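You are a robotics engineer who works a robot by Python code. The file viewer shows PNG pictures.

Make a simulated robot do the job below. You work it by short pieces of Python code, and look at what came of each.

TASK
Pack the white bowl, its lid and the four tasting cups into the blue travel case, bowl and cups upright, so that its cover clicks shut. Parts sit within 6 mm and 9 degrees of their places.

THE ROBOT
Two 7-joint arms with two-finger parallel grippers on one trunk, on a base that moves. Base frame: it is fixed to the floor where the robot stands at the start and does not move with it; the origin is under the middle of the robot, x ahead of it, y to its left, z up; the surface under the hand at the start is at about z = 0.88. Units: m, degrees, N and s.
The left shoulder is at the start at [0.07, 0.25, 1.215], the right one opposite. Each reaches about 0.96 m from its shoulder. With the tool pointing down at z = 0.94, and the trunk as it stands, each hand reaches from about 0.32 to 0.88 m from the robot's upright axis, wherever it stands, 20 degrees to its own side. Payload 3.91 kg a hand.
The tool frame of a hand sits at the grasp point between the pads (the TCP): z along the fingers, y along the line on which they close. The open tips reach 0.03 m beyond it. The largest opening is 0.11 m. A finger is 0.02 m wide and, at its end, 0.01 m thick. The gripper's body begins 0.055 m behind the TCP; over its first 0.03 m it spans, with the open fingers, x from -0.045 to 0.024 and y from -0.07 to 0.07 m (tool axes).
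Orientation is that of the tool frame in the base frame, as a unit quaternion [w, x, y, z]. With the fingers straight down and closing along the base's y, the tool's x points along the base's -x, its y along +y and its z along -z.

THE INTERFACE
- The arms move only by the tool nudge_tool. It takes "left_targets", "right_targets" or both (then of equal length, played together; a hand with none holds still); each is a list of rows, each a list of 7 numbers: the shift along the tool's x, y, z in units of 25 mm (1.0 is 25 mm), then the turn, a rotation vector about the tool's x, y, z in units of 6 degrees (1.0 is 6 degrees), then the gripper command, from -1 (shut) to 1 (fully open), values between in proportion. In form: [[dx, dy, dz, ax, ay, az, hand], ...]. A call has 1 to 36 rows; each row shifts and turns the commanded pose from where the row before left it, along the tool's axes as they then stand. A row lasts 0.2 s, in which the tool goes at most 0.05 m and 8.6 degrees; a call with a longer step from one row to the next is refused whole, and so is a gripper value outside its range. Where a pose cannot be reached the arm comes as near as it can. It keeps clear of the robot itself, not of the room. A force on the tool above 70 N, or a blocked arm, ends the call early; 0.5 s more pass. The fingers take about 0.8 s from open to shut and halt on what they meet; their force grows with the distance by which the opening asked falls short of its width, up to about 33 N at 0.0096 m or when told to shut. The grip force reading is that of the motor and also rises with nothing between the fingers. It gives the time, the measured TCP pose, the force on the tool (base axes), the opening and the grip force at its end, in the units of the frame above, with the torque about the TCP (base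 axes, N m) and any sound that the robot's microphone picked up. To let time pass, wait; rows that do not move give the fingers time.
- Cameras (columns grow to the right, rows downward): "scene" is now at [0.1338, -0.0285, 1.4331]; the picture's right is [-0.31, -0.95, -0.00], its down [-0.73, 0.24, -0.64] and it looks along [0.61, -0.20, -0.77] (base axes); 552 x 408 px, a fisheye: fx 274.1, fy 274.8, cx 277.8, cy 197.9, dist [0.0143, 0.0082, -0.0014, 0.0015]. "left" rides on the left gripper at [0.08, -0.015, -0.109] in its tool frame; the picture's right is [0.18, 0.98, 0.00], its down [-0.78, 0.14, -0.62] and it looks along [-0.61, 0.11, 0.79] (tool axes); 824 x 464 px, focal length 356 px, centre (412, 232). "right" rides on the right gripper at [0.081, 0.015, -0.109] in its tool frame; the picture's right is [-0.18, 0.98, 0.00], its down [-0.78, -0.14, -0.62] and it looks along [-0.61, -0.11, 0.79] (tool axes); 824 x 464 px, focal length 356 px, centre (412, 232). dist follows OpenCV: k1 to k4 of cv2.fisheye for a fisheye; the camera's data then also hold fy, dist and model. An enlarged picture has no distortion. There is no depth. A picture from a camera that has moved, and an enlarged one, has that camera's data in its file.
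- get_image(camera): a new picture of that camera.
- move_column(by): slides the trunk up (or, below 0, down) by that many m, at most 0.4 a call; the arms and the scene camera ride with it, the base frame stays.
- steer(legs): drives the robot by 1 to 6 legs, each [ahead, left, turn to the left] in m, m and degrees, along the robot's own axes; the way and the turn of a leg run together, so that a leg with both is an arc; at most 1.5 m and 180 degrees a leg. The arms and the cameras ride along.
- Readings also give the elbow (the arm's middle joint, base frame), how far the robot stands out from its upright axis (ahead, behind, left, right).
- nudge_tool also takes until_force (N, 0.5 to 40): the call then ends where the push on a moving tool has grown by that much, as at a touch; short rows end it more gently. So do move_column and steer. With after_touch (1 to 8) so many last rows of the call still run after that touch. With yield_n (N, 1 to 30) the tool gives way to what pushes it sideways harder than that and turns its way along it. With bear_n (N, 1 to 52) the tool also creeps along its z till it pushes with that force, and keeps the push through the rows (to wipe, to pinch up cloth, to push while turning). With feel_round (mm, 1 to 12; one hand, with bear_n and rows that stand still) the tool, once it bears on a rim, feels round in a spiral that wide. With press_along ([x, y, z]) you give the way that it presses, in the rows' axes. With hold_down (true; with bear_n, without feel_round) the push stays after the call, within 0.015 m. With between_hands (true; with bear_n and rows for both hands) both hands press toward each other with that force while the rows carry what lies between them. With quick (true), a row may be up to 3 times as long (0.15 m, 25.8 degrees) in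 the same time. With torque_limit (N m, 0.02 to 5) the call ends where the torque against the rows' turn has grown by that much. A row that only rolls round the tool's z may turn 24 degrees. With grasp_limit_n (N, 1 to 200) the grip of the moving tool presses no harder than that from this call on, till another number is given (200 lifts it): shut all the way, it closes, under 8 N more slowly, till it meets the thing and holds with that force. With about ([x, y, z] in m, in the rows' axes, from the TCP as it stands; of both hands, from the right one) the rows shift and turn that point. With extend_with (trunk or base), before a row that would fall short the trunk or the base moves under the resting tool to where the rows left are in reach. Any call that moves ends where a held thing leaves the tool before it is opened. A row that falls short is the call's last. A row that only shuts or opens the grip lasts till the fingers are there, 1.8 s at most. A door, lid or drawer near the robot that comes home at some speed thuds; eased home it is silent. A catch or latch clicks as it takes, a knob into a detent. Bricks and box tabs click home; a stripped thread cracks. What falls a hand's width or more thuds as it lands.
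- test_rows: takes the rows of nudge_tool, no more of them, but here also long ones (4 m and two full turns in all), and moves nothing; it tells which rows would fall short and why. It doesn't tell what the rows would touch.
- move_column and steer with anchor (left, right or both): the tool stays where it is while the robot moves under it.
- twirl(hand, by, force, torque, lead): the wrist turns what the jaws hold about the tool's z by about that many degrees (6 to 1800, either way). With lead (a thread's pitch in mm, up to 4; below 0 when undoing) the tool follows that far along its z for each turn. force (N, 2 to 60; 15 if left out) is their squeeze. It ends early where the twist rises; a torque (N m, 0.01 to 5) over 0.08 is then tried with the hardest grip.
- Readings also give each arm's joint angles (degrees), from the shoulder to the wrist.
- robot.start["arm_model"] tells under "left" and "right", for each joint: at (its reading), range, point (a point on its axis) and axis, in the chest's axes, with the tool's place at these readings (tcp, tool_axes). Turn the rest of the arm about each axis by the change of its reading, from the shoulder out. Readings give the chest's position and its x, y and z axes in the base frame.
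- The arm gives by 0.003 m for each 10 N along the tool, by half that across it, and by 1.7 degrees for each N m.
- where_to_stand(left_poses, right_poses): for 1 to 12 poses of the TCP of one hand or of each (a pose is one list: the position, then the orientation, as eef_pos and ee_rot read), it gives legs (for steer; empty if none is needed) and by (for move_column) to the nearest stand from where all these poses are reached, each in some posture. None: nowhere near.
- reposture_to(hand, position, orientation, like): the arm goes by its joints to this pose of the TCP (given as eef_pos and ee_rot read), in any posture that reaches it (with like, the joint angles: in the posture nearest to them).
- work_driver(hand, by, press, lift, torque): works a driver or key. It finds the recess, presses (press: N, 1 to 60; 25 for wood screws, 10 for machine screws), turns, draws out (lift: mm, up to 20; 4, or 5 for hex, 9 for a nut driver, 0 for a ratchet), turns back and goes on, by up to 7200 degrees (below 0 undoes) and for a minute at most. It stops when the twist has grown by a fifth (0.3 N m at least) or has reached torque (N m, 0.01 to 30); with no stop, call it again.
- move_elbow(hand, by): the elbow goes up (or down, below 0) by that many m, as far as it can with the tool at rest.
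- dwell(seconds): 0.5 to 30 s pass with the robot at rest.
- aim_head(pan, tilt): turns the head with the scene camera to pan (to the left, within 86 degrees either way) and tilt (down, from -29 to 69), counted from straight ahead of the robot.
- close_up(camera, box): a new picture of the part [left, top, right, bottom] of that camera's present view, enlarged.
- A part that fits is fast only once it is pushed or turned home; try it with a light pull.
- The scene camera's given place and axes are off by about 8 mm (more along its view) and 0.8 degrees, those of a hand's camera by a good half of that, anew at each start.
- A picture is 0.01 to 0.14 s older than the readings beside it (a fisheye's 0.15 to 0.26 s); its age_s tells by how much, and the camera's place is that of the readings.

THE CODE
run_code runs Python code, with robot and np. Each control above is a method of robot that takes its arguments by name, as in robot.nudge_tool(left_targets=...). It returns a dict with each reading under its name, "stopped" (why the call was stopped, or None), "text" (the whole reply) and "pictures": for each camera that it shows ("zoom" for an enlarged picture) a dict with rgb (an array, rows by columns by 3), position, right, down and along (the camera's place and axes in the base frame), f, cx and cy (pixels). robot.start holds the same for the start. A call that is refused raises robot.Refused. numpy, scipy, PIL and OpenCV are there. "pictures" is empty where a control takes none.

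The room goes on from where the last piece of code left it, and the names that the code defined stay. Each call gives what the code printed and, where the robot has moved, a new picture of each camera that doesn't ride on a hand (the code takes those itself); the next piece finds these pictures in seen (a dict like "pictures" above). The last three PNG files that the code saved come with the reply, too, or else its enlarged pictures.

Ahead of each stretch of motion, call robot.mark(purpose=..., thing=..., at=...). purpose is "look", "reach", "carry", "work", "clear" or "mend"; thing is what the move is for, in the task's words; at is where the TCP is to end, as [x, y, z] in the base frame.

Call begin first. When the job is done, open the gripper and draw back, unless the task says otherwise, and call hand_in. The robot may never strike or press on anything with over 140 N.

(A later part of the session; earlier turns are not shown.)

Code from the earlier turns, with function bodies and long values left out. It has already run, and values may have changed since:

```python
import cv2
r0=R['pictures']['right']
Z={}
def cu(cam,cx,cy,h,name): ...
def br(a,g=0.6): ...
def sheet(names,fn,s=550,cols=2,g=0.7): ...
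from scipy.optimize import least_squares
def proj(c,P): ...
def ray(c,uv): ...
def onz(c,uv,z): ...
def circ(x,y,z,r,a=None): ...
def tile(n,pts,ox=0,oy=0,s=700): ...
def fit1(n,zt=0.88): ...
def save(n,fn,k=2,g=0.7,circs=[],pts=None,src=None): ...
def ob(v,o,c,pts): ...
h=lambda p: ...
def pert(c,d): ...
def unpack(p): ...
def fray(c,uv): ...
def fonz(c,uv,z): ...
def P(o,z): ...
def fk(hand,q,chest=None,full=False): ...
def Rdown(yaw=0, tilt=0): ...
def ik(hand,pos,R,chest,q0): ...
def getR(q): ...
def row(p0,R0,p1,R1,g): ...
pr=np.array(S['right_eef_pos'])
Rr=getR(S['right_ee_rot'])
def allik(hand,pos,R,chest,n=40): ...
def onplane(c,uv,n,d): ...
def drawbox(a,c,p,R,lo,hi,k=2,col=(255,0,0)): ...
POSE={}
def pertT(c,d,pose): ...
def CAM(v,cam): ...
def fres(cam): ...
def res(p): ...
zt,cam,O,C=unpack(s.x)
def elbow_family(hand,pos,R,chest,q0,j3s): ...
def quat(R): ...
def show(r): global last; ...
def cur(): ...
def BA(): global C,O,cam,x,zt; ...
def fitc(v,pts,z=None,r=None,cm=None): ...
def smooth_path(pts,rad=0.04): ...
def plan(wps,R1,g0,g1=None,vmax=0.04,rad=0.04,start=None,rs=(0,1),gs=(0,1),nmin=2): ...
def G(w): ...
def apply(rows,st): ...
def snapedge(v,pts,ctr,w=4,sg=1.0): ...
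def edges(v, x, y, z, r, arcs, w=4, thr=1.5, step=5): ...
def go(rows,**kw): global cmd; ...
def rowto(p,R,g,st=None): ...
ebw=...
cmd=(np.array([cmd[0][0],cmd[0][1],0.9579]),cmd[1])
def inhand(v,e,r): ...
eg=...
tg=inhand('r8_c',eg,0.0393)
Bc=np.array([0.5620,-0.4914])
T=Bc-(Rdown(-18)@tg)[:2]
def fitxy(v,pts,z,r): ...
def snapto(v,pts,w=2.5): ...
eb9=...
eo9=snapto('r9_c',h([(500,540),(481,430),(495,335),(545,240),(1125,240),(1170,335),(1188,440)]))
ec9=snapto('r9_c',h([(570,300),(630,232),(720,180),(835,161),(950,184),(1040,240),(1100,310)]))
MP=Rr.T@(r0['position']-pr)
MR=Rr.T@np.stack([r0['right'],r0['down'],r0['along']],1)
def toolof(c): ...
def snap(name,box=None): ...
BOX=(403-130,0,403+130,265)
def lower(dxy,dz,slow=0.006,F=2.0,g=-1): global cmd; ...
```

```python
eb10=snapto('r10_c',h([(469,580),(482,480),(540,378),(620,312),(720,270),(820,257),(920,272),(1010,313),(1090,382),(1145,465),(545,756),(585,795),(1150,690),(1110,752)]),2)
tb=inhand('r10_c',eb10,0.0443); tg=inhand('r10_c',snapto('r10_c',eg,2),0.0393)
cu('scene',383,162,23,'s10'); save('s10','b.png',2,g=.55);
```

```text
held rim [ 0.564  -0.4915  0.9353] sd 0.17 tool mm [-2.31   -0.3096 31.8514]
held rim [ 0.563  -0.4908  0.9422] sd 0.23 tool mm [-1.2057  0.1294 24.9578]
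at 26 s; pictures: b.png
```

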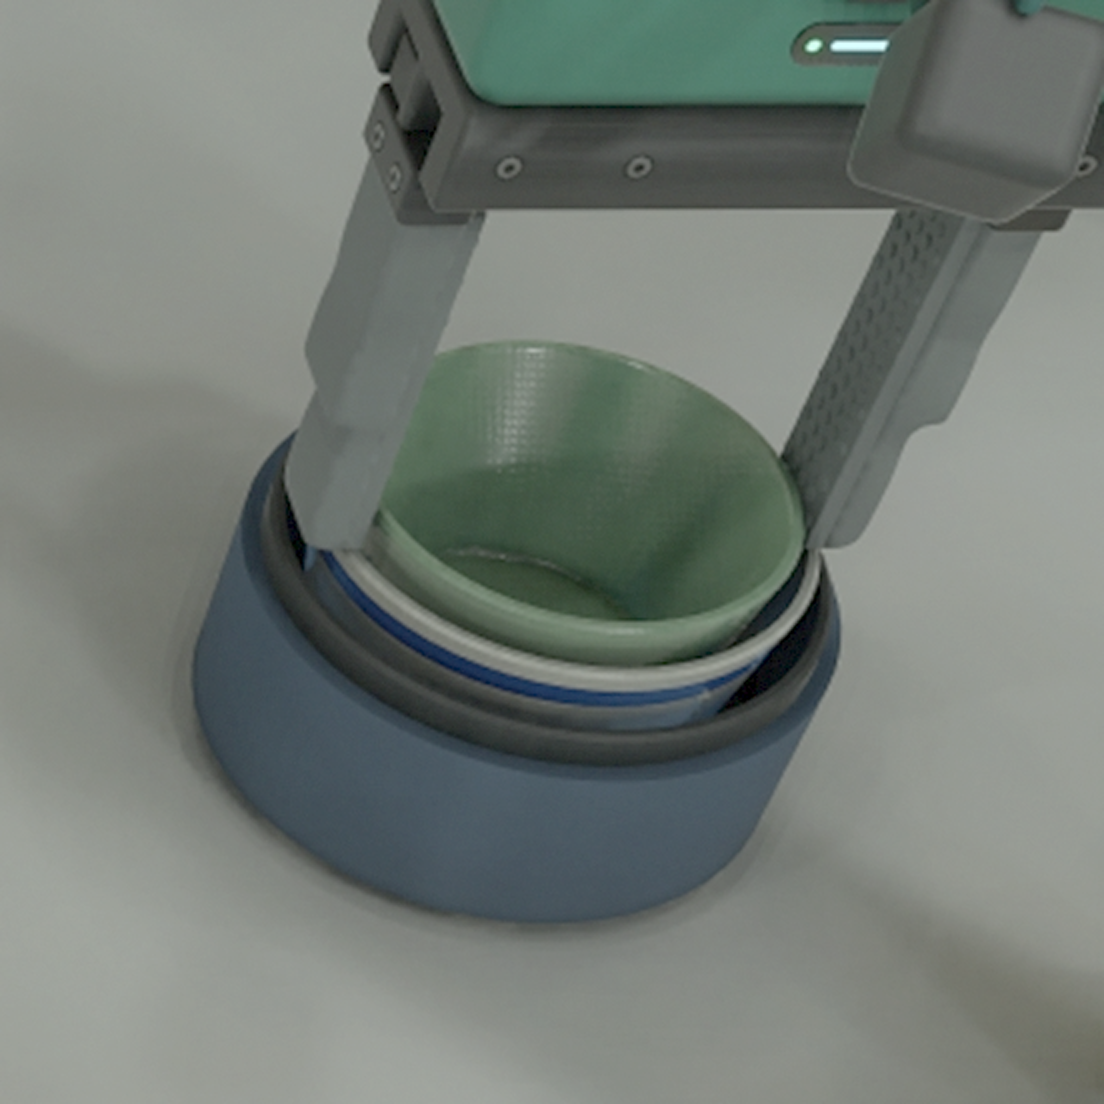

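```python
cmd=(np.array([cmd[0][0],cmd[0][1],0.966]),cmd[1])
robot.mark(purpose='clear',thing='green tasting cup',at=[0.56,-0.49,1.0])
r=go([[0,0,0,0,0,0,G(0.084)]])
snap('r11_c',BOX); save('r11_c','b.png',2,g=.6);
Bn=np.array(O['brown'])
rows=plan([[*cmd[0][:2],1.005],[*Bn,1.005],[*Bn,0.96]],Rdown(-18),G(0.084),vmax=0.042,rad=0.035,start=cmd)
t=robot.test_rows(right_targets=rows); print(len(rows),t['text'])
```

```text
{'stopped': None, 'clock': 26.5, 'right_eef_pos': [0.5598, -0.4908, 0.9671], 'right_ee_rot': [0.002, 0.157, 0.988, 0.002], 'right_contact_force': [-0.6, -0.7, -0.3], 'right_moment': [0.0, 0.0, -0.01], 'right_opening': 0.084, 'right_gripper_force': 0.1, 'right_joint angles': [78.8, 71.8, -84.3, 96.4, -94.2, 85.1, -137.3], 'robot x, y, heading': [0.0016, -0.0009, -0.2], 'chest position': [0.0048, -0.0014, 1.2168]}
["right joints allow a turn about the tool's z of: [310.0, -30.0]"]
cmd [ 0.56   -0.4904  0.966 ] meas-cmd mm [-0.2169 -0.4194  1.1   ] [ 0.19 -0.26 -0.06]
11 every row is in reach
at 27 s; pictures: scene, b.png
```

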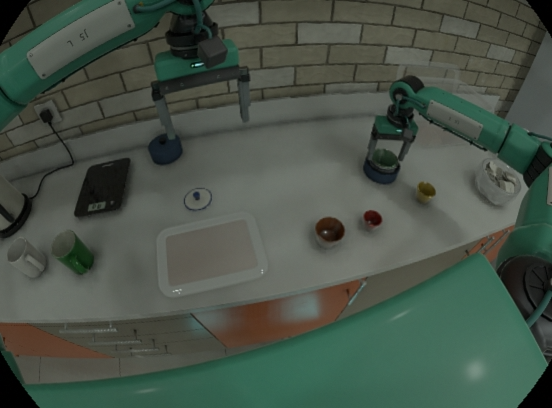

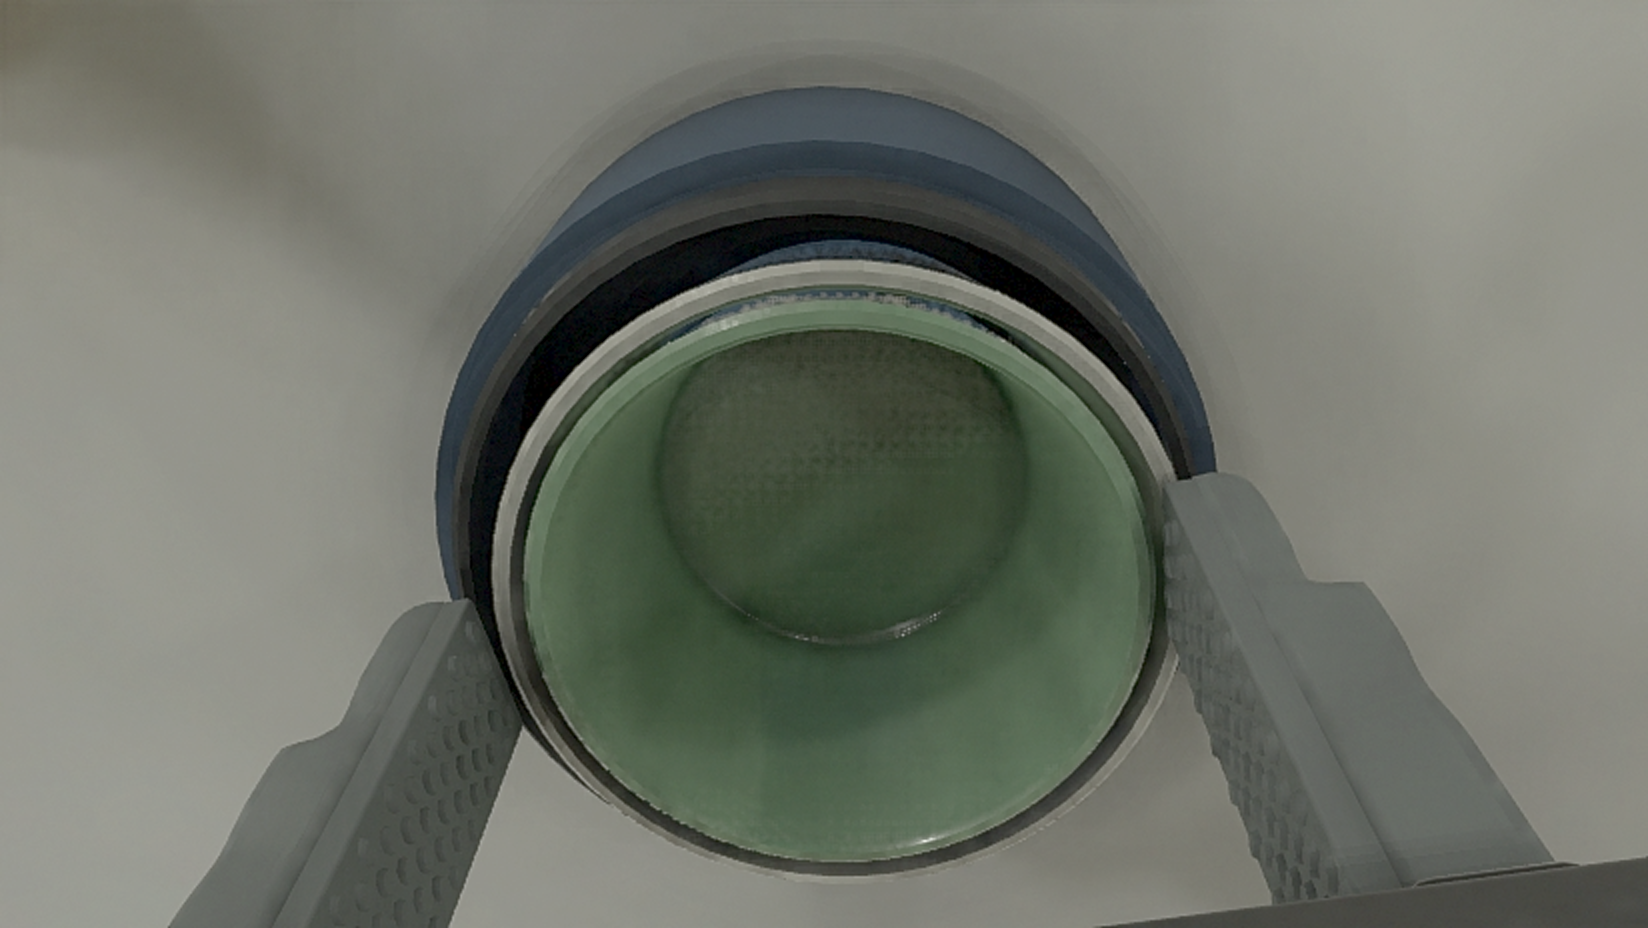

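```python
e=snapto('r11_c',h([(493,570),(508,470),(565,375),(645,312),(740,272),(840,259),(940,274),(1030,316),(1110,386),(1165,465),(1150,705),(1070,802),(960,862),(840,882),(700,855),(580,778),(515,675)]),2)
tb=inhand('r11_c',e,0.0443)
e=snapto('r11_c',h([(525,580),(545,475),(610,385),(720,318),(840,298),(960,320),(1060,382),(1128,470),(1153,580),(1128,690),(1060,778),(960,838),(840,861),(720,840),(620,782),(550,690)]),2)
tg=inhand('r11_c',e,0.0393)
e=snapto('r11_c',h([(450,595),(435,500),(450,395),(500,300),(1150,305),(1195,385),(1215,460)]),2); tc=inhand('r11_c',e,0.0532)
robot.mark(purpose='reach',thing='brown tasting cup',at=[float(Bn[0]),float(Bn[1]),0.95])
r=go(rows)
snap('r12_c',BOX); save('r12_c','a.png',2,g=.7,src=CAM('r12_c',cam),circs=[(*O['brown'],zt+C['brown','top'][0],C['brown','top'][1])]);
cu('scene',383,162,23,'s12'); save('s12','b.png',2,g=.55);
```

```text
held rim [ 0.564  -0.4894  0.9342] sd 0.24 tool mm [-3.2778  1.7566 32.7242]
held rim [ 0.5622 -0.4882  0.938 ] sd 0.18 tool mm [-1.2208  2.3794 28.8378]
held rim [ 0.5632 -0.4906  0.92  ] sd 0.11 tool mm [-2.8769  0.2678 46.8556]
{'stopped': None, 'clock': 29.2, 'right_eef_pos': [0.404, -0.2352, 0.9617], 'right_ee_rot': [0.001, 0.157, 0.988, 0.001], 'right_contact_force': [-0.6, 0.4, 0.3], 'right_moment': [0.0, 0.01, 0.01], 'right_opening': 0.084, 'right_gripper_force': 0.0, 'right_joint angles': [77.0, 59.9, -87.4, 134.5, -101.1, 88.3, -87.3], 'robot x, y, heading': [0.0016, -0.0009, -0.2], 'chest position': [0.004, -0.0013, 1.2164]}
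["right joints allow a turn about the tool's z of: [260.0, -80.0]"]
cmd [ 0.4051 -0.2377  0.96  ] meas-cmd mm [-1.0731  2.4709  1.7   ] [ 0.1  -0.13 -0.06]
at 29 s; pictures: scene, a.png, b.png
```

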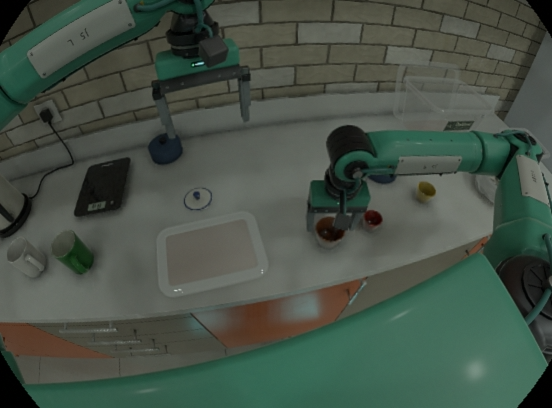

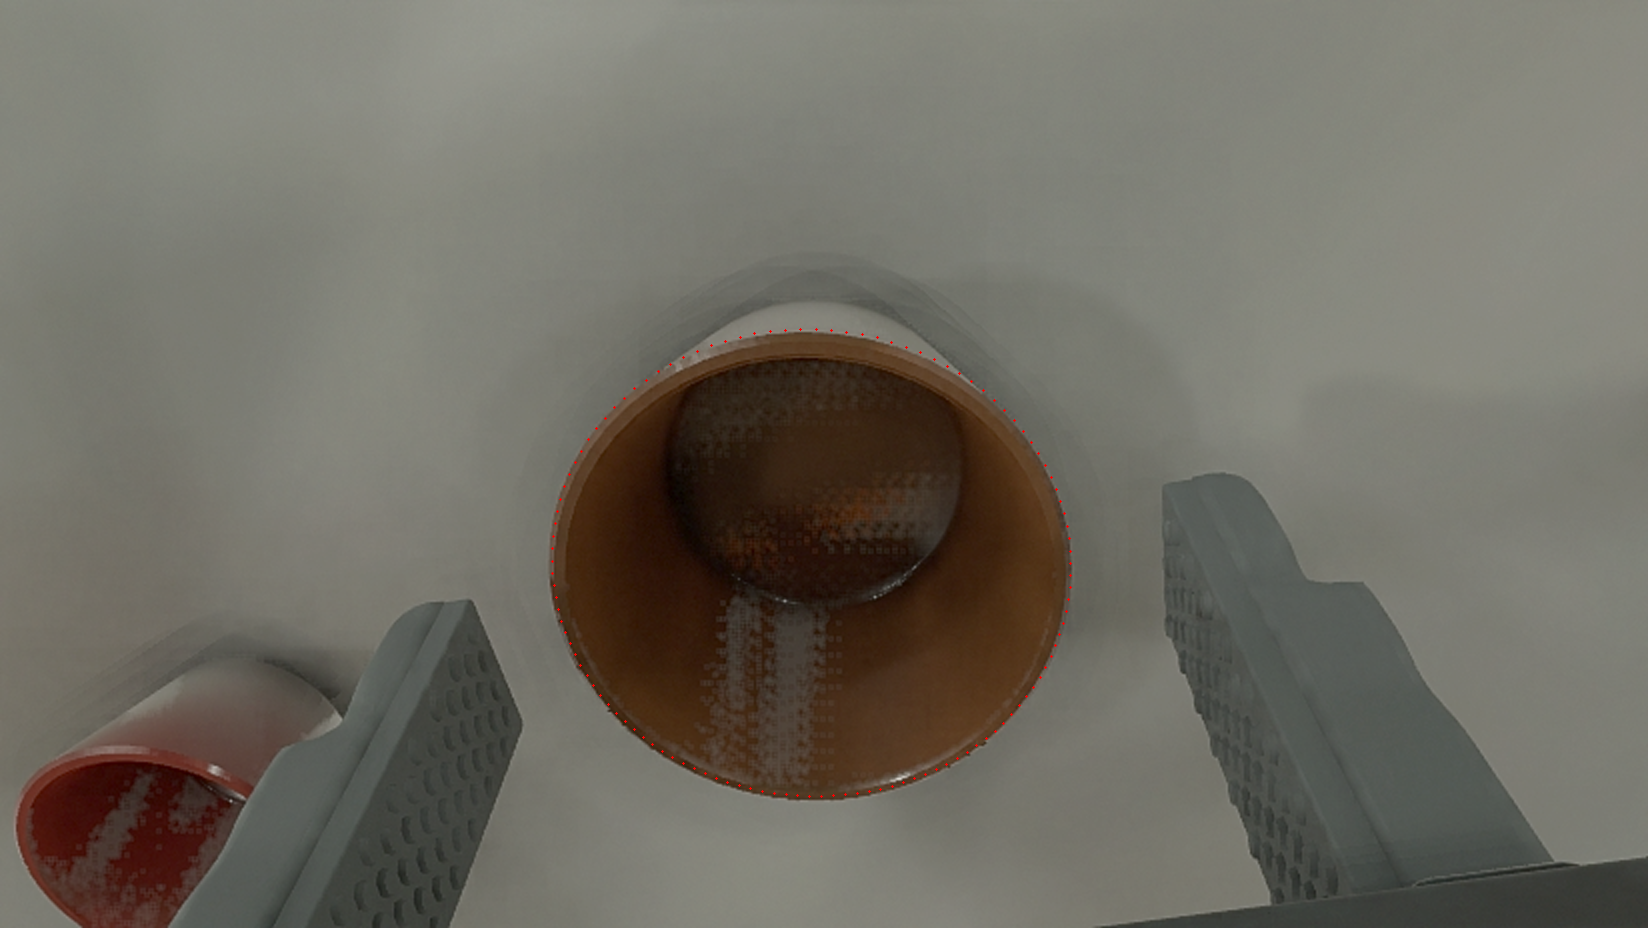

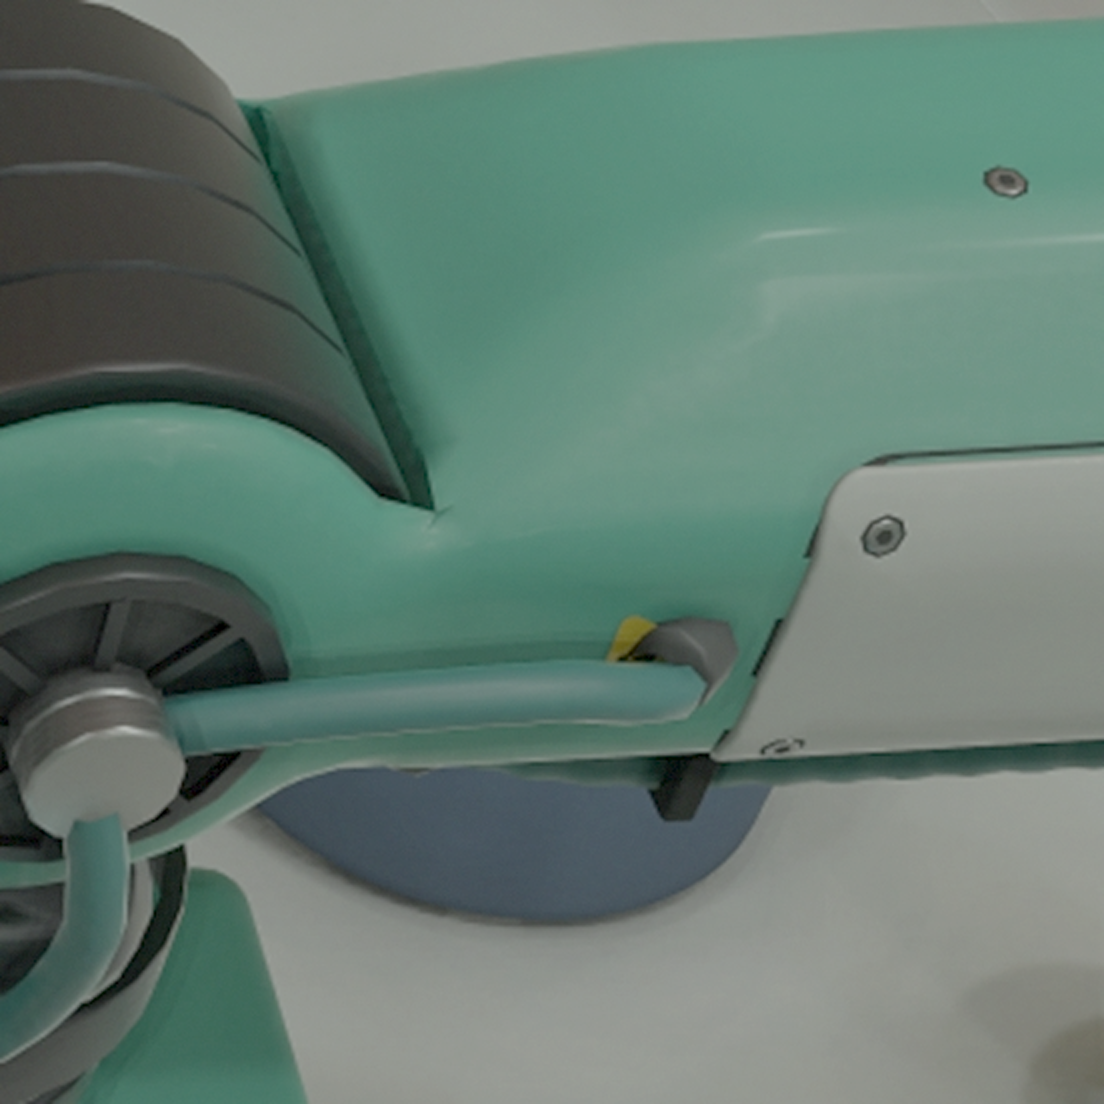

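```python
ebr=snapto('r12_c',h([(550,570),(570,480),(625,400),(715,347),(812,332),(910,348),(995,402),(1050,480),(1071,570),(1048,665),(990,740),(905,787),(812,801),(715,785),(630,735),(572,660)]),2)
for rr in (0.0338,0.034,0.0342): inhand('r12_c',ebr,rr)
print(POSE['r12_c'][0],fitc('r12_c',ebr,z=0.9245))
eb_=snapto('r12_c',h([(735,322),(775,306),(815,301),(855,306),(895,323)]),3)
# floor circles of the earlier pictures
def coax(v,e,c0,e_is='floor'):
    c=CAM(v,cam)
    s=least_squares(lambda p:np.hypot(*(onz(c,e,p[0])[:,:2]-c0[:2]).T)-p[1],[c0[2]-0.04,0.03]); return (c0[2]-s.x[0])*1000,s.x[1]*1000,np.std(s.fun)*1000
f,_=fitc('r12_c',ebr,r=0.034)
print('brown depth',coax('r12_c',h([(668,460),(690,535),(745,587),(815,605),(880,597),(935,545),(962,465)]),f))
f,_=fitc('r8_c',eg,r=0.0393)
print('green depth',coax('r8_c',h([(643,480),(665,570),(740,633),(825,659),(920,637),(990,570),(1018,480)]),f))
f,_=fitc('r4_c',ebw,r=0.0443)
print('bowl depth',coax('r4_c',h([(603,460),(630,555),(705,630),(825,668),(940,638),(1020,555),(1046,460)]),f))
```

```text
held rim [ 0.4052 -0.2378  0.9252] sd 0.17 tool mm [-0.7304 -1.3911 36.5842]
held rim [ 0.4055 -0.2381  0.9244] sd 0.17 tool mm [-1.1834 -1.5073 37.4467]
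held rim [ 0.4059 -0.2383  0.9235] sd 0.18 tool mm [-1.6364 -1.6235 38.3092]
[ 0.4047 -0.2365  0.9618] (array([ 0.4055, -0.238 ,  0.034 ]), np.float64(0.0001747750808877076))
brown depth (np.float64(38.20713320155345), np.float64(22.72543667057806), np.float64(0.35180157192483447))
green depth (np.float64(43.624337747587006), np.float64(28.375141543667777), np.float64(0.4219589145816944))
bowl depth (np.float64(46.83539435622697), np.float64(33.0830524440203), np.float64(0.2220478767419919))
at 29 s; pictures: none, as the robot has not moved
```

```python
def pick(t,zdes,w0,w1,xdes=0.0):
    d=np.array([t[0]-xdes,t[1],t[2]-zdes])/0.025
    return go([[*(d*0.6),0,0,0,G(w0)],[*(d*0.4),0,0,0,G(w1)],[0,0,0,0,0,0,-1]])
t=inhand('r12_c',ebr,0.034)
r=pick(t,0.0255,0.082,0.077)
snap('r13_c',BOX); save('r13_c','a.png',2,g=.7);
```

```text
held rim [ 0.4055 -0.2381  0.9244] sd 0.17 tool mm [-1.1834 -1.5073 37.4467]
{'stopped': None, 'clock': 30.9, 'right_eef_pos': [0.4063, -0.2379, 0.9502], 'right_ee_rot': [0.003, 0.158, 0.987, 0.002], 'right_contact_force': [0.1, 0.4, 0.4], 'right_moment': [0.01, -0.01, 0.0], 'right_opening': 0.0668, 'right_gripper_force': 12.7, 'right_joint angles': [75.7, 60.2, -88.0, 133.9, -102.8, 87.1, -87.9], 'robot x, y, heading': [0.0016, -0.0009, -0.2], 'chest position': [0.0041, -0.0012, 1.2164]}
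["right joints allow a turn about the tool's z of: [260.0, -80.0]"]
cmd [ 0.4057 -0.2395  0.9481] meas-cmd mm [0.5672 1.5701 2.1467] [ 0.17 -0.38 -0.19]
at 31 s; pictures: scene, a.png
```

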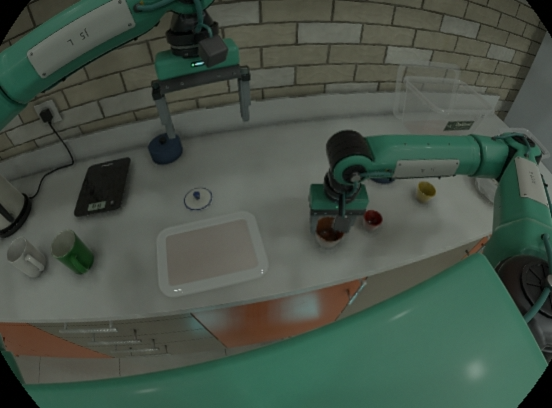

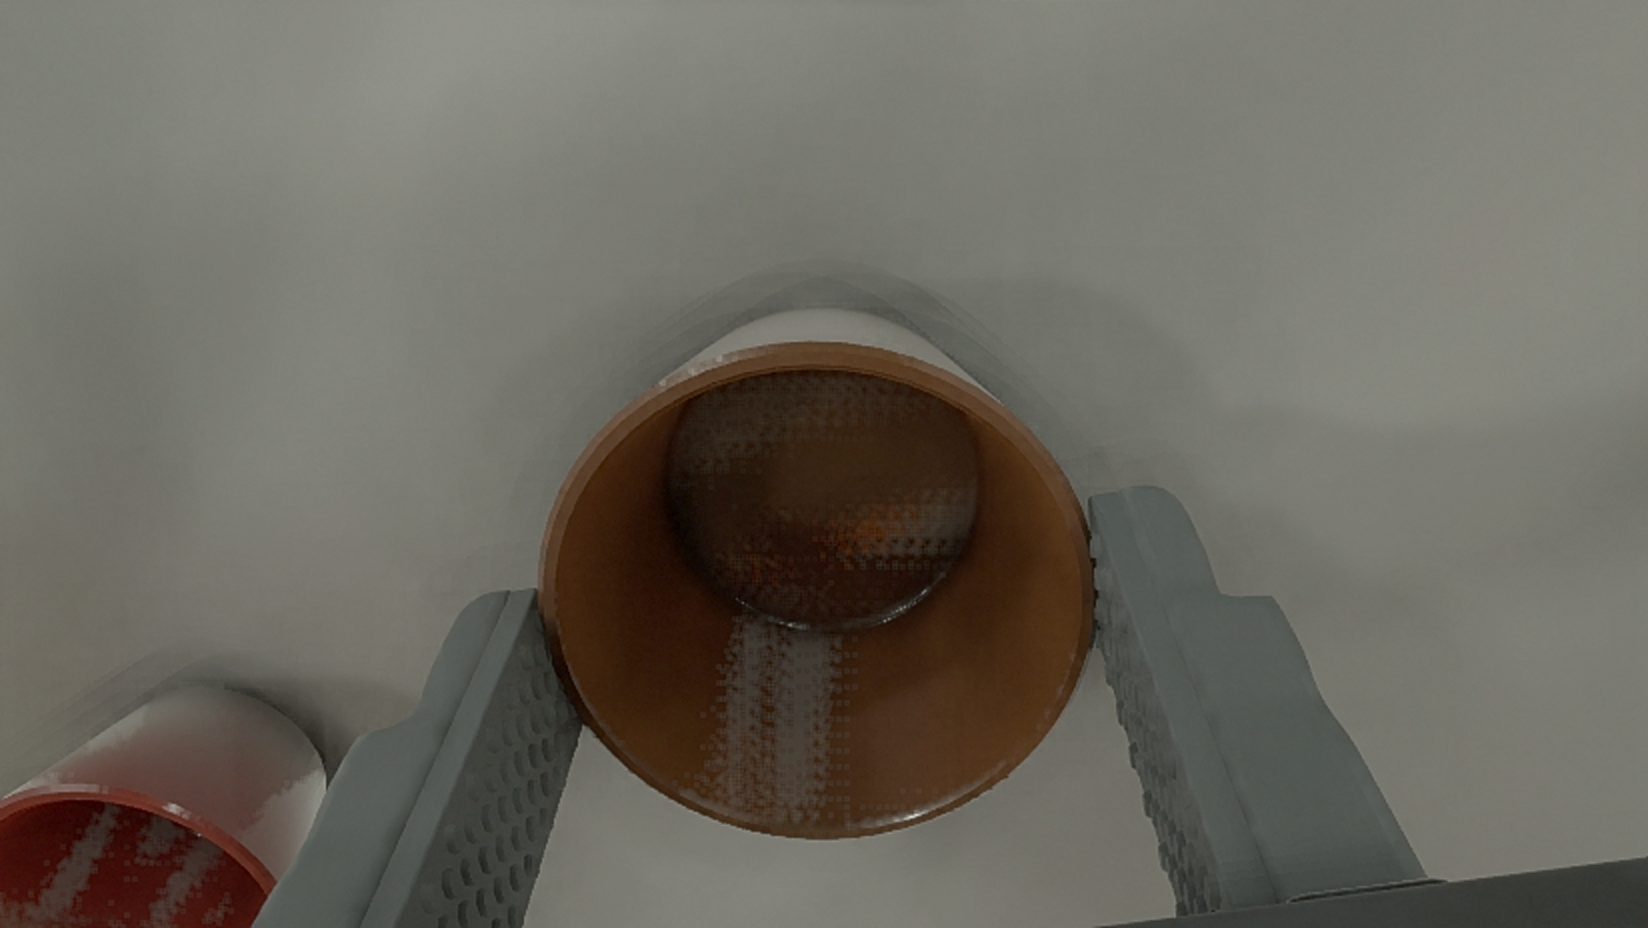

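```python
ebr2=snapto('r13_c',h([(538,590),(558,500),(620,415),(715,358),(818,341),(920,358),(1008,410),(1070,490),(1096,590),(1073,685),(1010,770),(920,822),(820,839),(715,822),(625,770),(565,690)]),2)
tb=inhand('r13_c',ebr2,0.0337)
T=np.array([0.5624,-0.4895])-(Rdown(-18)@tb)[:2]; print(T)
robot.mark(purpose='carry',thing='brown tasting cup',at=[float(T[0]),float(T[1]),0.968])
rows=plan([[*cmd[0][:2],1.035],[*T,1.04],[*T,0.995]],Rdown(-18),-1,vmax=0.036,rad=0.035,start=cmd)
t=robot.test_rows(right_targets=rows); print(len(rows),t['text'])
r=go(rows)
snap('r14_c',BOX); save('r14_c','a.png',2,g=.6);
cu('scene',383,162,20,'s14'); save('s14','b.png',2,g=.55);
```

```text
held rim [ 0.4049 -0.2381  0.9253] sd 0.15 tool mm [ 2.0793  0.418  23.7556]
[ 0.5642 -0.4905]
14 every row is in reach
{'stopped': None, 'clock': 34.1, 'right_eef_pos': [0.5648, -0.4894, 0.9972], 'right_ee_rot': [0.001, 0.157, 0.988, -0.001], 'right_contact_force': [0.1, -0.3, -1.5], 'right_moment': [-0.01, 0.01, 0.0], 'right_opening': 0.0668, 'right_gripper_force': 12.2, 'right_joint angles': [79.8, 71.3, -81.4, 96.1, -93.7, 89.2, -137.4], 'robot x, y, heading': [0.0016, -0.0009, -0.2], 'chest position': [0.0051, -0.0021, 1.218]}
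["right joints allow a turn about the tool's z of: [310.0, -30.0]"]
cmd [ 0.5642 -0.4905  0.995 ] meas-cmd mm [0.5516 1.1401 2.2   ] [-0.13 -0.1  -0.06]
at 34 s; pictures: scene, a.png, b.png
```

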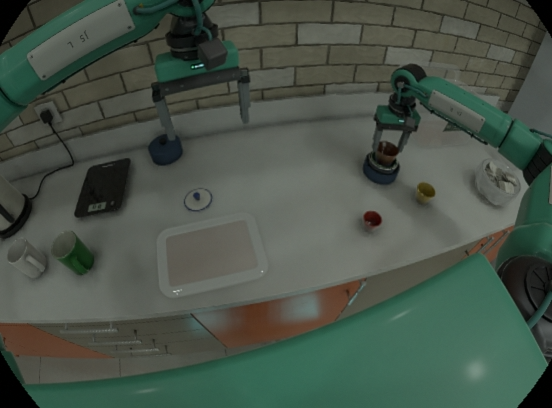

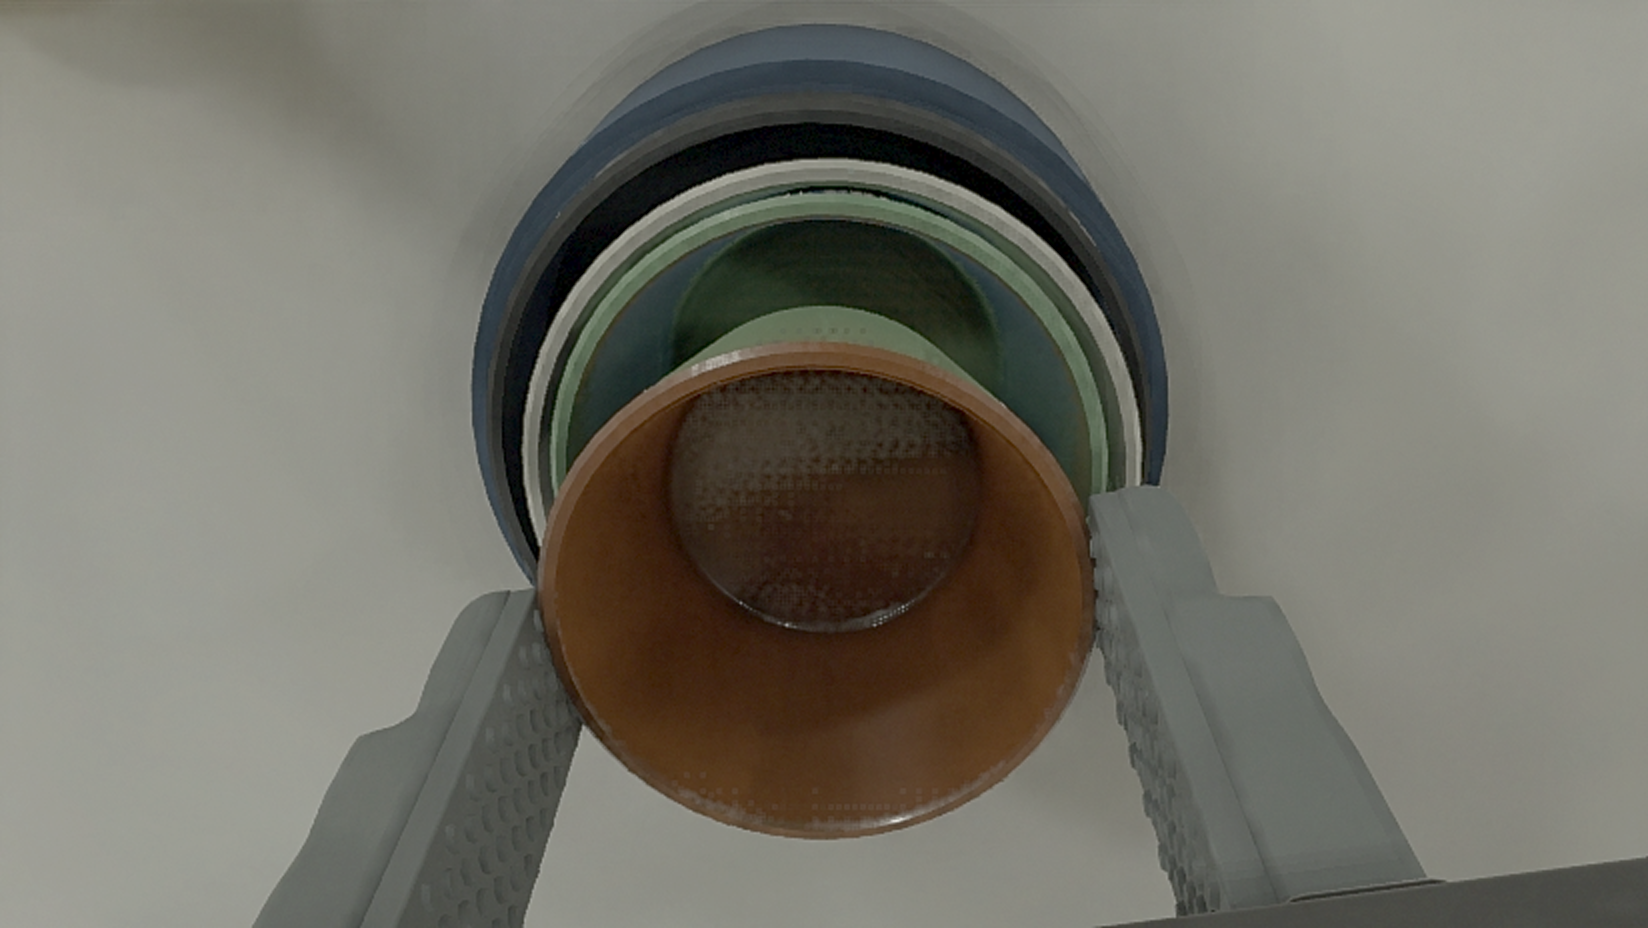

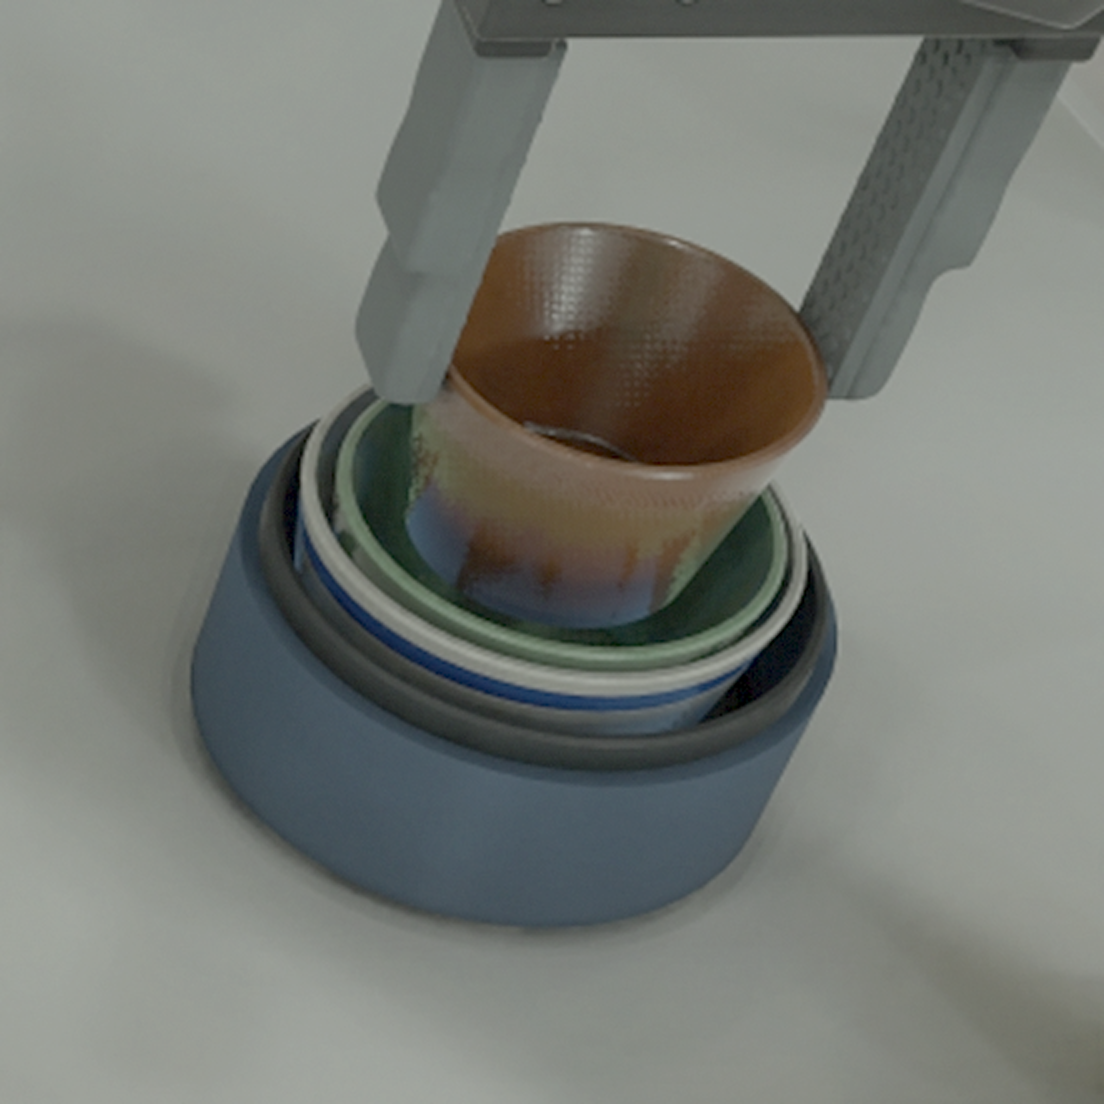

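```python
eB=snapto('r14_c',h([(535,535),(523,440),(540,345),(590,265),(660,203),(745,167),(830,158),(915,170),(1000,207),(1075,275),(1125,360),(1143,460)]),2)
eG=snapto('r14_c',h([(553,490),(551,440),(567,358),(612,285),(680,228),(755,198),(830,191),(905,200),(980,232),(1048,293),(1093,370),(1109,460)]),2)
eK=snapto('r14_c',h([(520,565),(485,490),(472,400),(485,305),(540,200),(1105,215),(1150,300),(1168,390),(1162,475)]),2)
tB=inhand('r14_c',eB,0.0443); tG=inhand('r14_c',eG,0.0393); tK=inhand('r14_c',eK,0.0532); tH=inhand('r14_c',ebr2,0.0337)
# scene: top ridge of each rim
sB=h([(340,410),(308,470),(325,535),(400,615),(510,668),(620,688),(720,668),(785,610),(803,555)])
sG=h([(370,415),(341,470),(355,525),(420,592),(520,640),(615,656),(700,640),(765,590),(781,540)])
for e,r_ in ((sB,0.043),(sG,0.038)): print(fitc('s14',e,z=0.9345),fitc('s14',e,r=r_))
```

```text
held rim [ 0.5649 -0.4876  0.935 ] sd 0.05 tool mm [ 1.5243  1.4669 60.889 ]
held rim [ 0.563  -0.487   0.9369] sd 0.14 tool mm [ 3.4971  1.4534 58.9916]
held rim [ 0.5646 -0.4897  0.9193] sd 0.17 tool mm [ 1.1487 -0.6532 76.5533]
held rim [ 0.564  -0.4886  0.9721] sd 0.16 tool mm [ 2.0885  0.3698 23.7531]
(array([ 0.5631, -0.4885,  0.0433]), np.float64(0.0004841428592091704)) (array([ 0.56  , -0.4852,  0.9381]), np.float64(0.00048073728437157025))
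(array([ 0.565 , -0.4909,  0.0384]), np.float64(0.00031486789770715105)) (array([ 0.5603, -0.4858,  0.94  ]), np.float64(0.00031144130037841363))
at 34 s; pictures: none, as the robot has not moved
```

```python
cu('scene',383,162,13,'s14b'); save('s14b','b.png',3,g=.7);
```

```text
at 34 s; pictures: b.png
```

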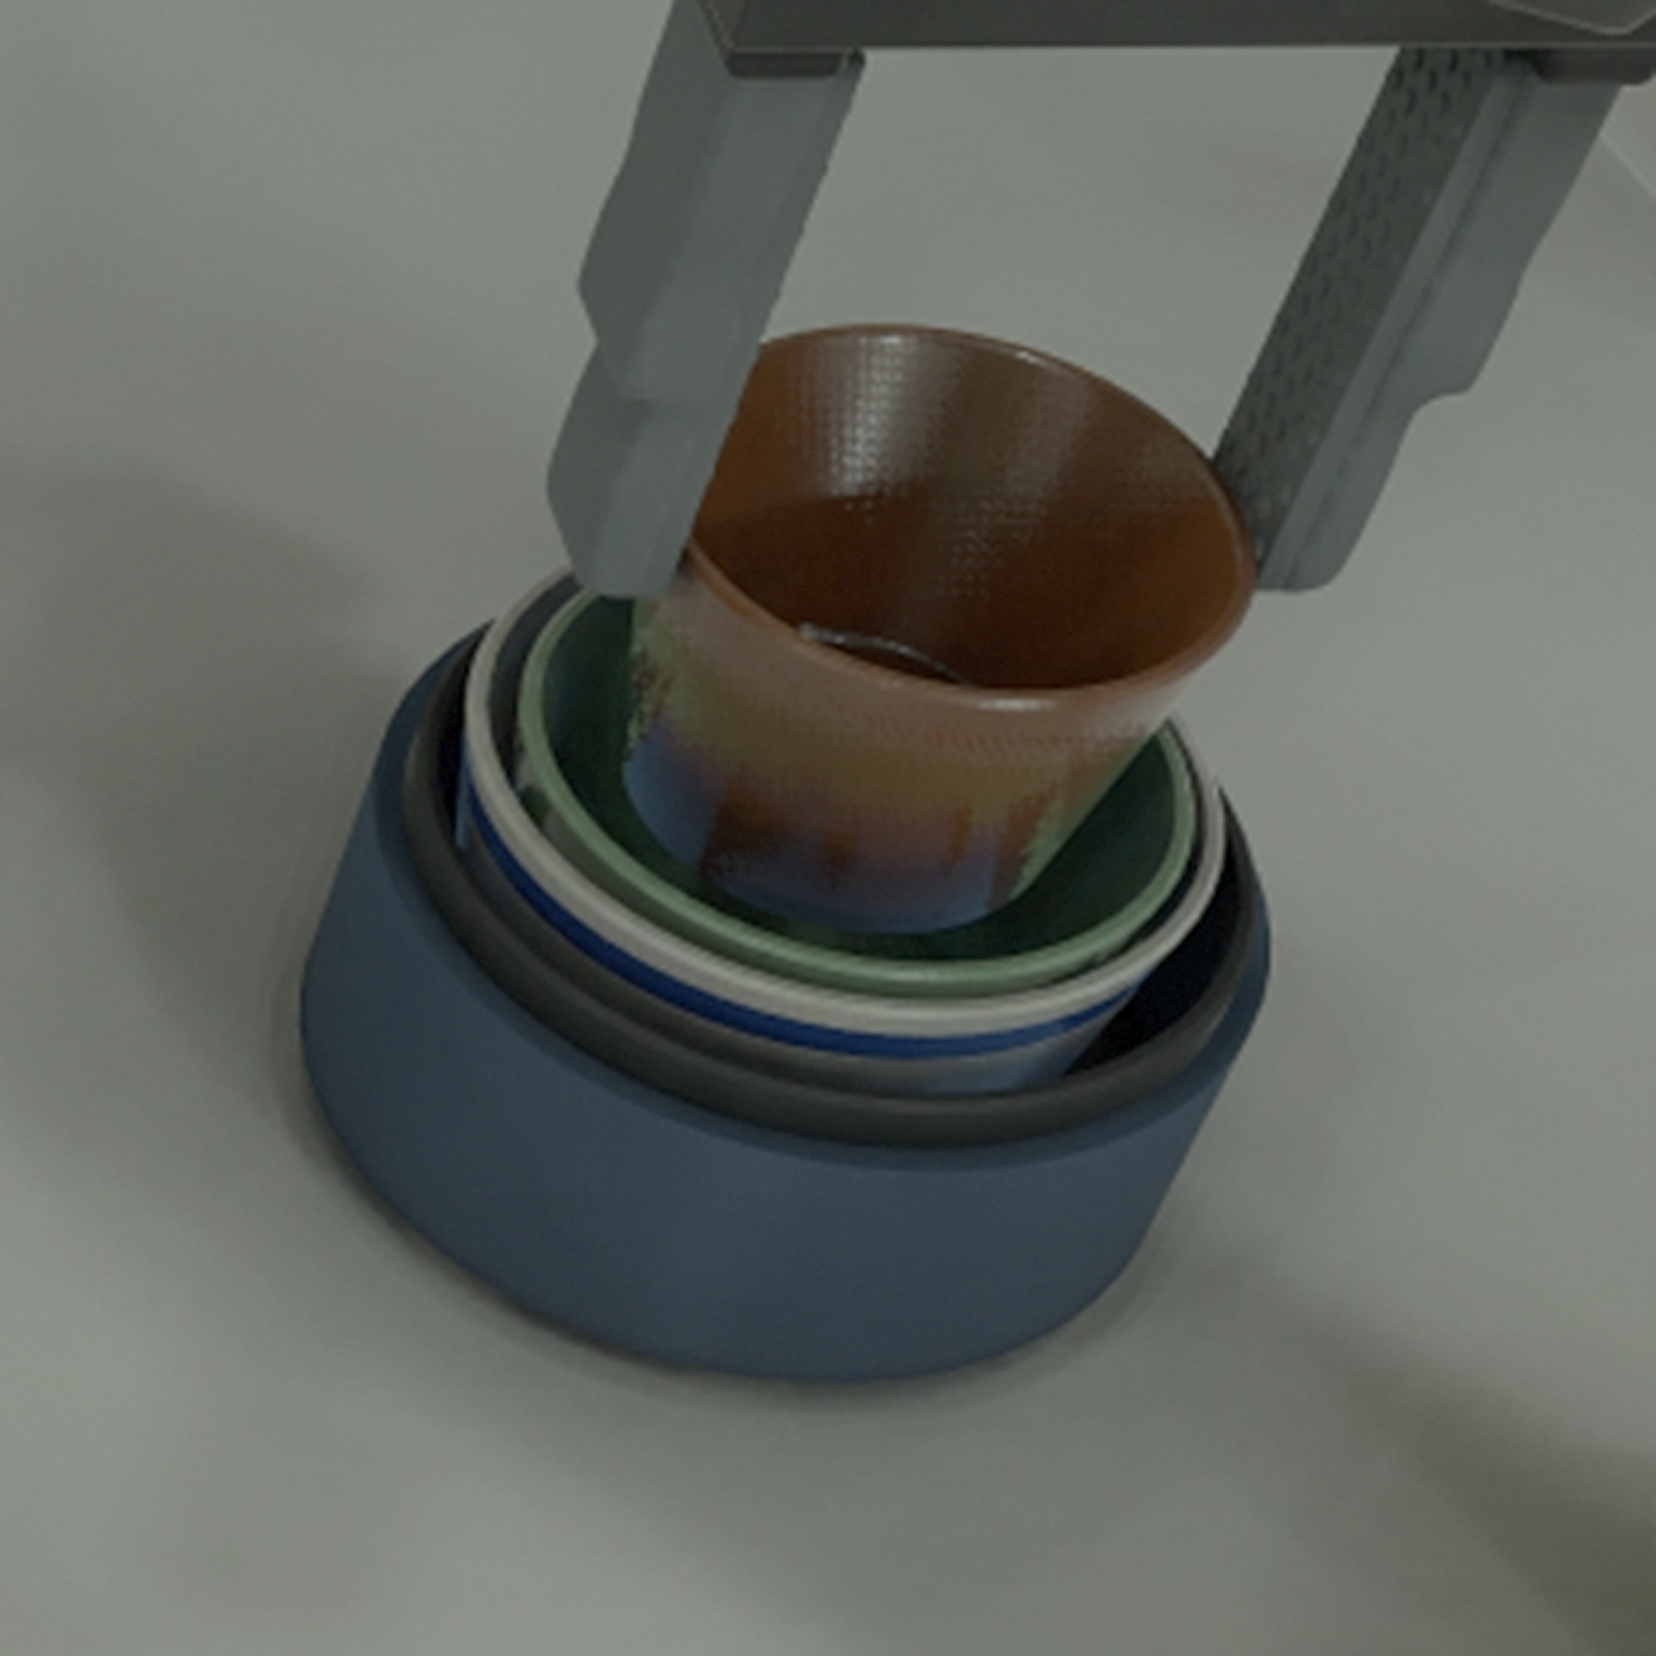

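```python
RHO=0.0013
def tor_res(c,pts,x,y,z,R,sg):
    d=ray(c,pts); d/=np.linalg.norm(d,axis=1)[:,None]
    a=onz(c,pts,z); rad=a[:,:2]-[x,y]; rr=np.linalg.norm(rad,axis=1); u=rad/rr[:,None]
    dr=(d[:,:2]*u).sum(1); k=np.abs(d[:,2])/np.hypot(dr,d[:,2])
    return (rr-R)*k-sg*RHO
def torfit(obs,p0,R=None,z=None):
    def f(p):
        return np.concatenate([tor_res(CAM(v,cam),e,p[0],p[1],p[2] if z is None else z,p[3] if R is None else R,sg) for v,e,sg in obs])*1000
    s=least_squares(f,p0,x_scale=0.001,loss='soft_l1',f_scale=0.2); p=s.x.copy()
    if R is not None: p[3]=R
    if z is not None: p[2]=z
    return p,round(float(np.std(s.fun)),2)
t3=lambda p:np.array(p,float)/3
gi=snapto('s14b',t3([(543,705),(560,775),(620,850),(720,915),(830,952),(935,963),(1030,950),(1115,910),(1165,850),(1176,790)]),1.5)
go_=t3([(545,630),(520,700),(1197,800),(1188,850)])
bi=snapto('s14b',t3([(490,700),(505,775),(570,860),(680,935),(800,982),(930,999),(1040,984),(1130,945),(1185,885),(1205,820)]),1.5)
bo=t3([(510,605),(465,705),(1225,820),(1215,880)])
pB=torfit([('s14b',bi,-1),('s14b',bo,1),('r14_c',eB,1)],[.564,-.488,.934,.043]); print(pB)
pG=torfit([('s14b',gi,-1),('s14b',go_,1),('r14_c',eG,1)],[.564,-.488,.934,.038]); print(pG)
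pH=torfit([('s14b',t3([(780,338),(890,324),(1020,345),(1140,398),(1220,470),(1255,560)]),1),('s14b',t3([(720,575),(800,640),(900,675),(1020,689),(1120,678),(1200,640)]),-1),('r14_c',ebr2,1)],[.564,-.488,.97,.033]); print(pH)
print(POSE['r14_c'][0])
```

```text
(array([ 0.5642, -0.4879,  0.9349,  0.0427]), 0.5)
(array([ 0.562 , -0.4872,  0.9378,  0.0376]), 0.57)
(array([ 0.5634, -0.4883,  0.9731,  0.0322]), 0.4)
[ 0.5658 -0.4896  0.9959]
at 34 s; pictures: none, as the robot has not moved
```

```python
def tor3(c,pts,ctr,nv,R,sg):
    nv=nv/np.linalg.norm(nv); d=ray(c,pts); d/=np.linalg.norm(d,axis=1)[:,None]
    t=((ctr-c['position'])@nv)/(d@nv); a=c['position']+d*t[:,None]-ctr
    rr=np.linalg.norm(a,axis=1); u=a/rr[:,None]; dr=(d*u).sum(1); dz=d@nv
    return (rr-R)*np.abs(dz)/np.hypot(dr,dz)-sg*RHO
def sil(v,ctr,nv,R,sg,arcs,w=2,step=4,thr=1.5):
    c=CAM(v,cam); nv=nv/np.linalg.norm(nv)
    e1=c['position']-ctr; e1-=nv*(e1@nv); e1/=np.linalg.norm(e1); e2=np.cross(nv,e1)
    A=np.radians(np.concatenate([np.arange(a,b+.1,step) for a,b in arcs]))
    def P(A):
        u=np.outer(np.cos(A),e1)+np.outer(np.sin(A),e2); tt=np.cross(nv,u); q=ctr+R*u
        n=np.cross(q-c['position'],tt); n/=np.linalg.norm(n,axis=1)[:,None]; n*=np.sign((n*u).sum(1))[:,None]
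        return proj(c,q+sg*RHO*n)
    u=P(A); t=P(A+.01)-P(A-.01); t/=np.linalg.norm(t,axis=1)[:,None]
    e=snapedge(v,u,np.stack([t[:,1],-t[:,0]],1),w,0.7); return e[e[:,2]>thr,:2]
def fit3(obs,p0,R=None,tilt=True):
    def f(p):
        nv=np.array([p[3],p[4],1.]) if tilt else np.array([0,0,1.])
        return np.concatenate([tor3(CAM(v,cam),e,p[:3],nv,p[5] if R is None else R,sg) for v,e,sg in obs])*1000
    s=least_squares(f,p0,x_scale=[.001,.001,.001,.02,.02,.001],loss='cauchy',f_scale=0.1); p=s.x.copy()
    if R is not None: p[5]=R
    if not tilt: p[3:5]=0
    return p,round(float(np.median(np.abs(s.fun))),3)
def auto(v,p,R,outer,inner=None,tilt=True,ws=(3,2,1.5)):
    p=np.array(list(p[:3])+[0,0,R])
    for w in ws:
        nv=np.array([p[3],p[4],1.]); obs=[(v,sil(v,p[:3],nv,R,1,outer,w),1)]
        if inner: obs.append((v,sil(v,p[:3],nv,R,-1,inner,w),-1))
        p,sd=fit3(obs,p,R,tilt)
    P_,R_=POSE[v]; print(v,'ctr',p[:3],'tool',(R_.T@(p[:3]-P_)*1000).round(2),'tilt deg',np.degrees(p[3:5]).round(2),'res',sd,[len(o[1]) for o in obs]); return p,obs
for tl in (True,False):
    p,o1=auto('r8_c',[0.7564,-0.2057,0.9269],0.038,[(-60,60),(105,255)],[(-70,70)],tl)
    p,o1=auto('r10_c',[0.563,-0.4908,0.9422],0.038,[(-60,60),(105,255)],[(-70,70)],tl)
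    p,o2=auto('r11_c',[0.5622,-0.4882,0.938],0.038,[(-180,180)],[(-70,70)],tl)
    p,o3=auto('r11_c',[0.564,-0.4894,0.9342],0.043,[(-70,70),(105,255)],[(-60,60),(120,240)],tl)
save('r11_c','a.png',2,g=.7,pts=np.concatenate([o[1] for o in o2+o3]));
```

```text
r8_c ctr [ 0.7562 -0.2054  0.9274] tool [-1.22  0.25 24.91] tilt deg [ 0.5 -0.3] res 0.05 [66, 4]
r10_c ctr [ 0.5622 -0.4901  0.9449] tool [-0.16  0.5  22.23] tilt deg [ 2.71 -0.33] res 0.087 [60, 30]
r11_c ctr [ 0.5622 -0.4881  0.9381] tool [-1.16  2.51 28.8 ] tilt deg [ 0.21 -0.25] res 0.019 [85, 13]
r11_c ctr [ 0.564  -0.489   0.9335] tool [-3.19  2.16 33.36] tilt deg [0.69 1.34] res 0.098 [59, 48]
r8_c ctr [ 0.7564 -0.2055  0.9269] tool [-1.38  0.2  25.42] tilt deg [0. 0.] res 0.043 [64, 7]
r10_c ctr [ 0.5631 -0.4905  0.942 ] tool [-1.17  0.34 25.11] tilt deg [0. 0.] res 0.103 [63, 26]
r11_c ctr [ 0.5621 -0.488   0.938 ] tool [-1.04  2.57 28.83] tilt deg [0. 0.] res 0.049 [85, 31]
r11_c ctr [ 0.5641 -0.4897  0.9331] tool [-3.51  1.58 33.79] tilt deg [0. 0.] res 0.142 [59, 46]
at 34 s; pictures: a.png
```

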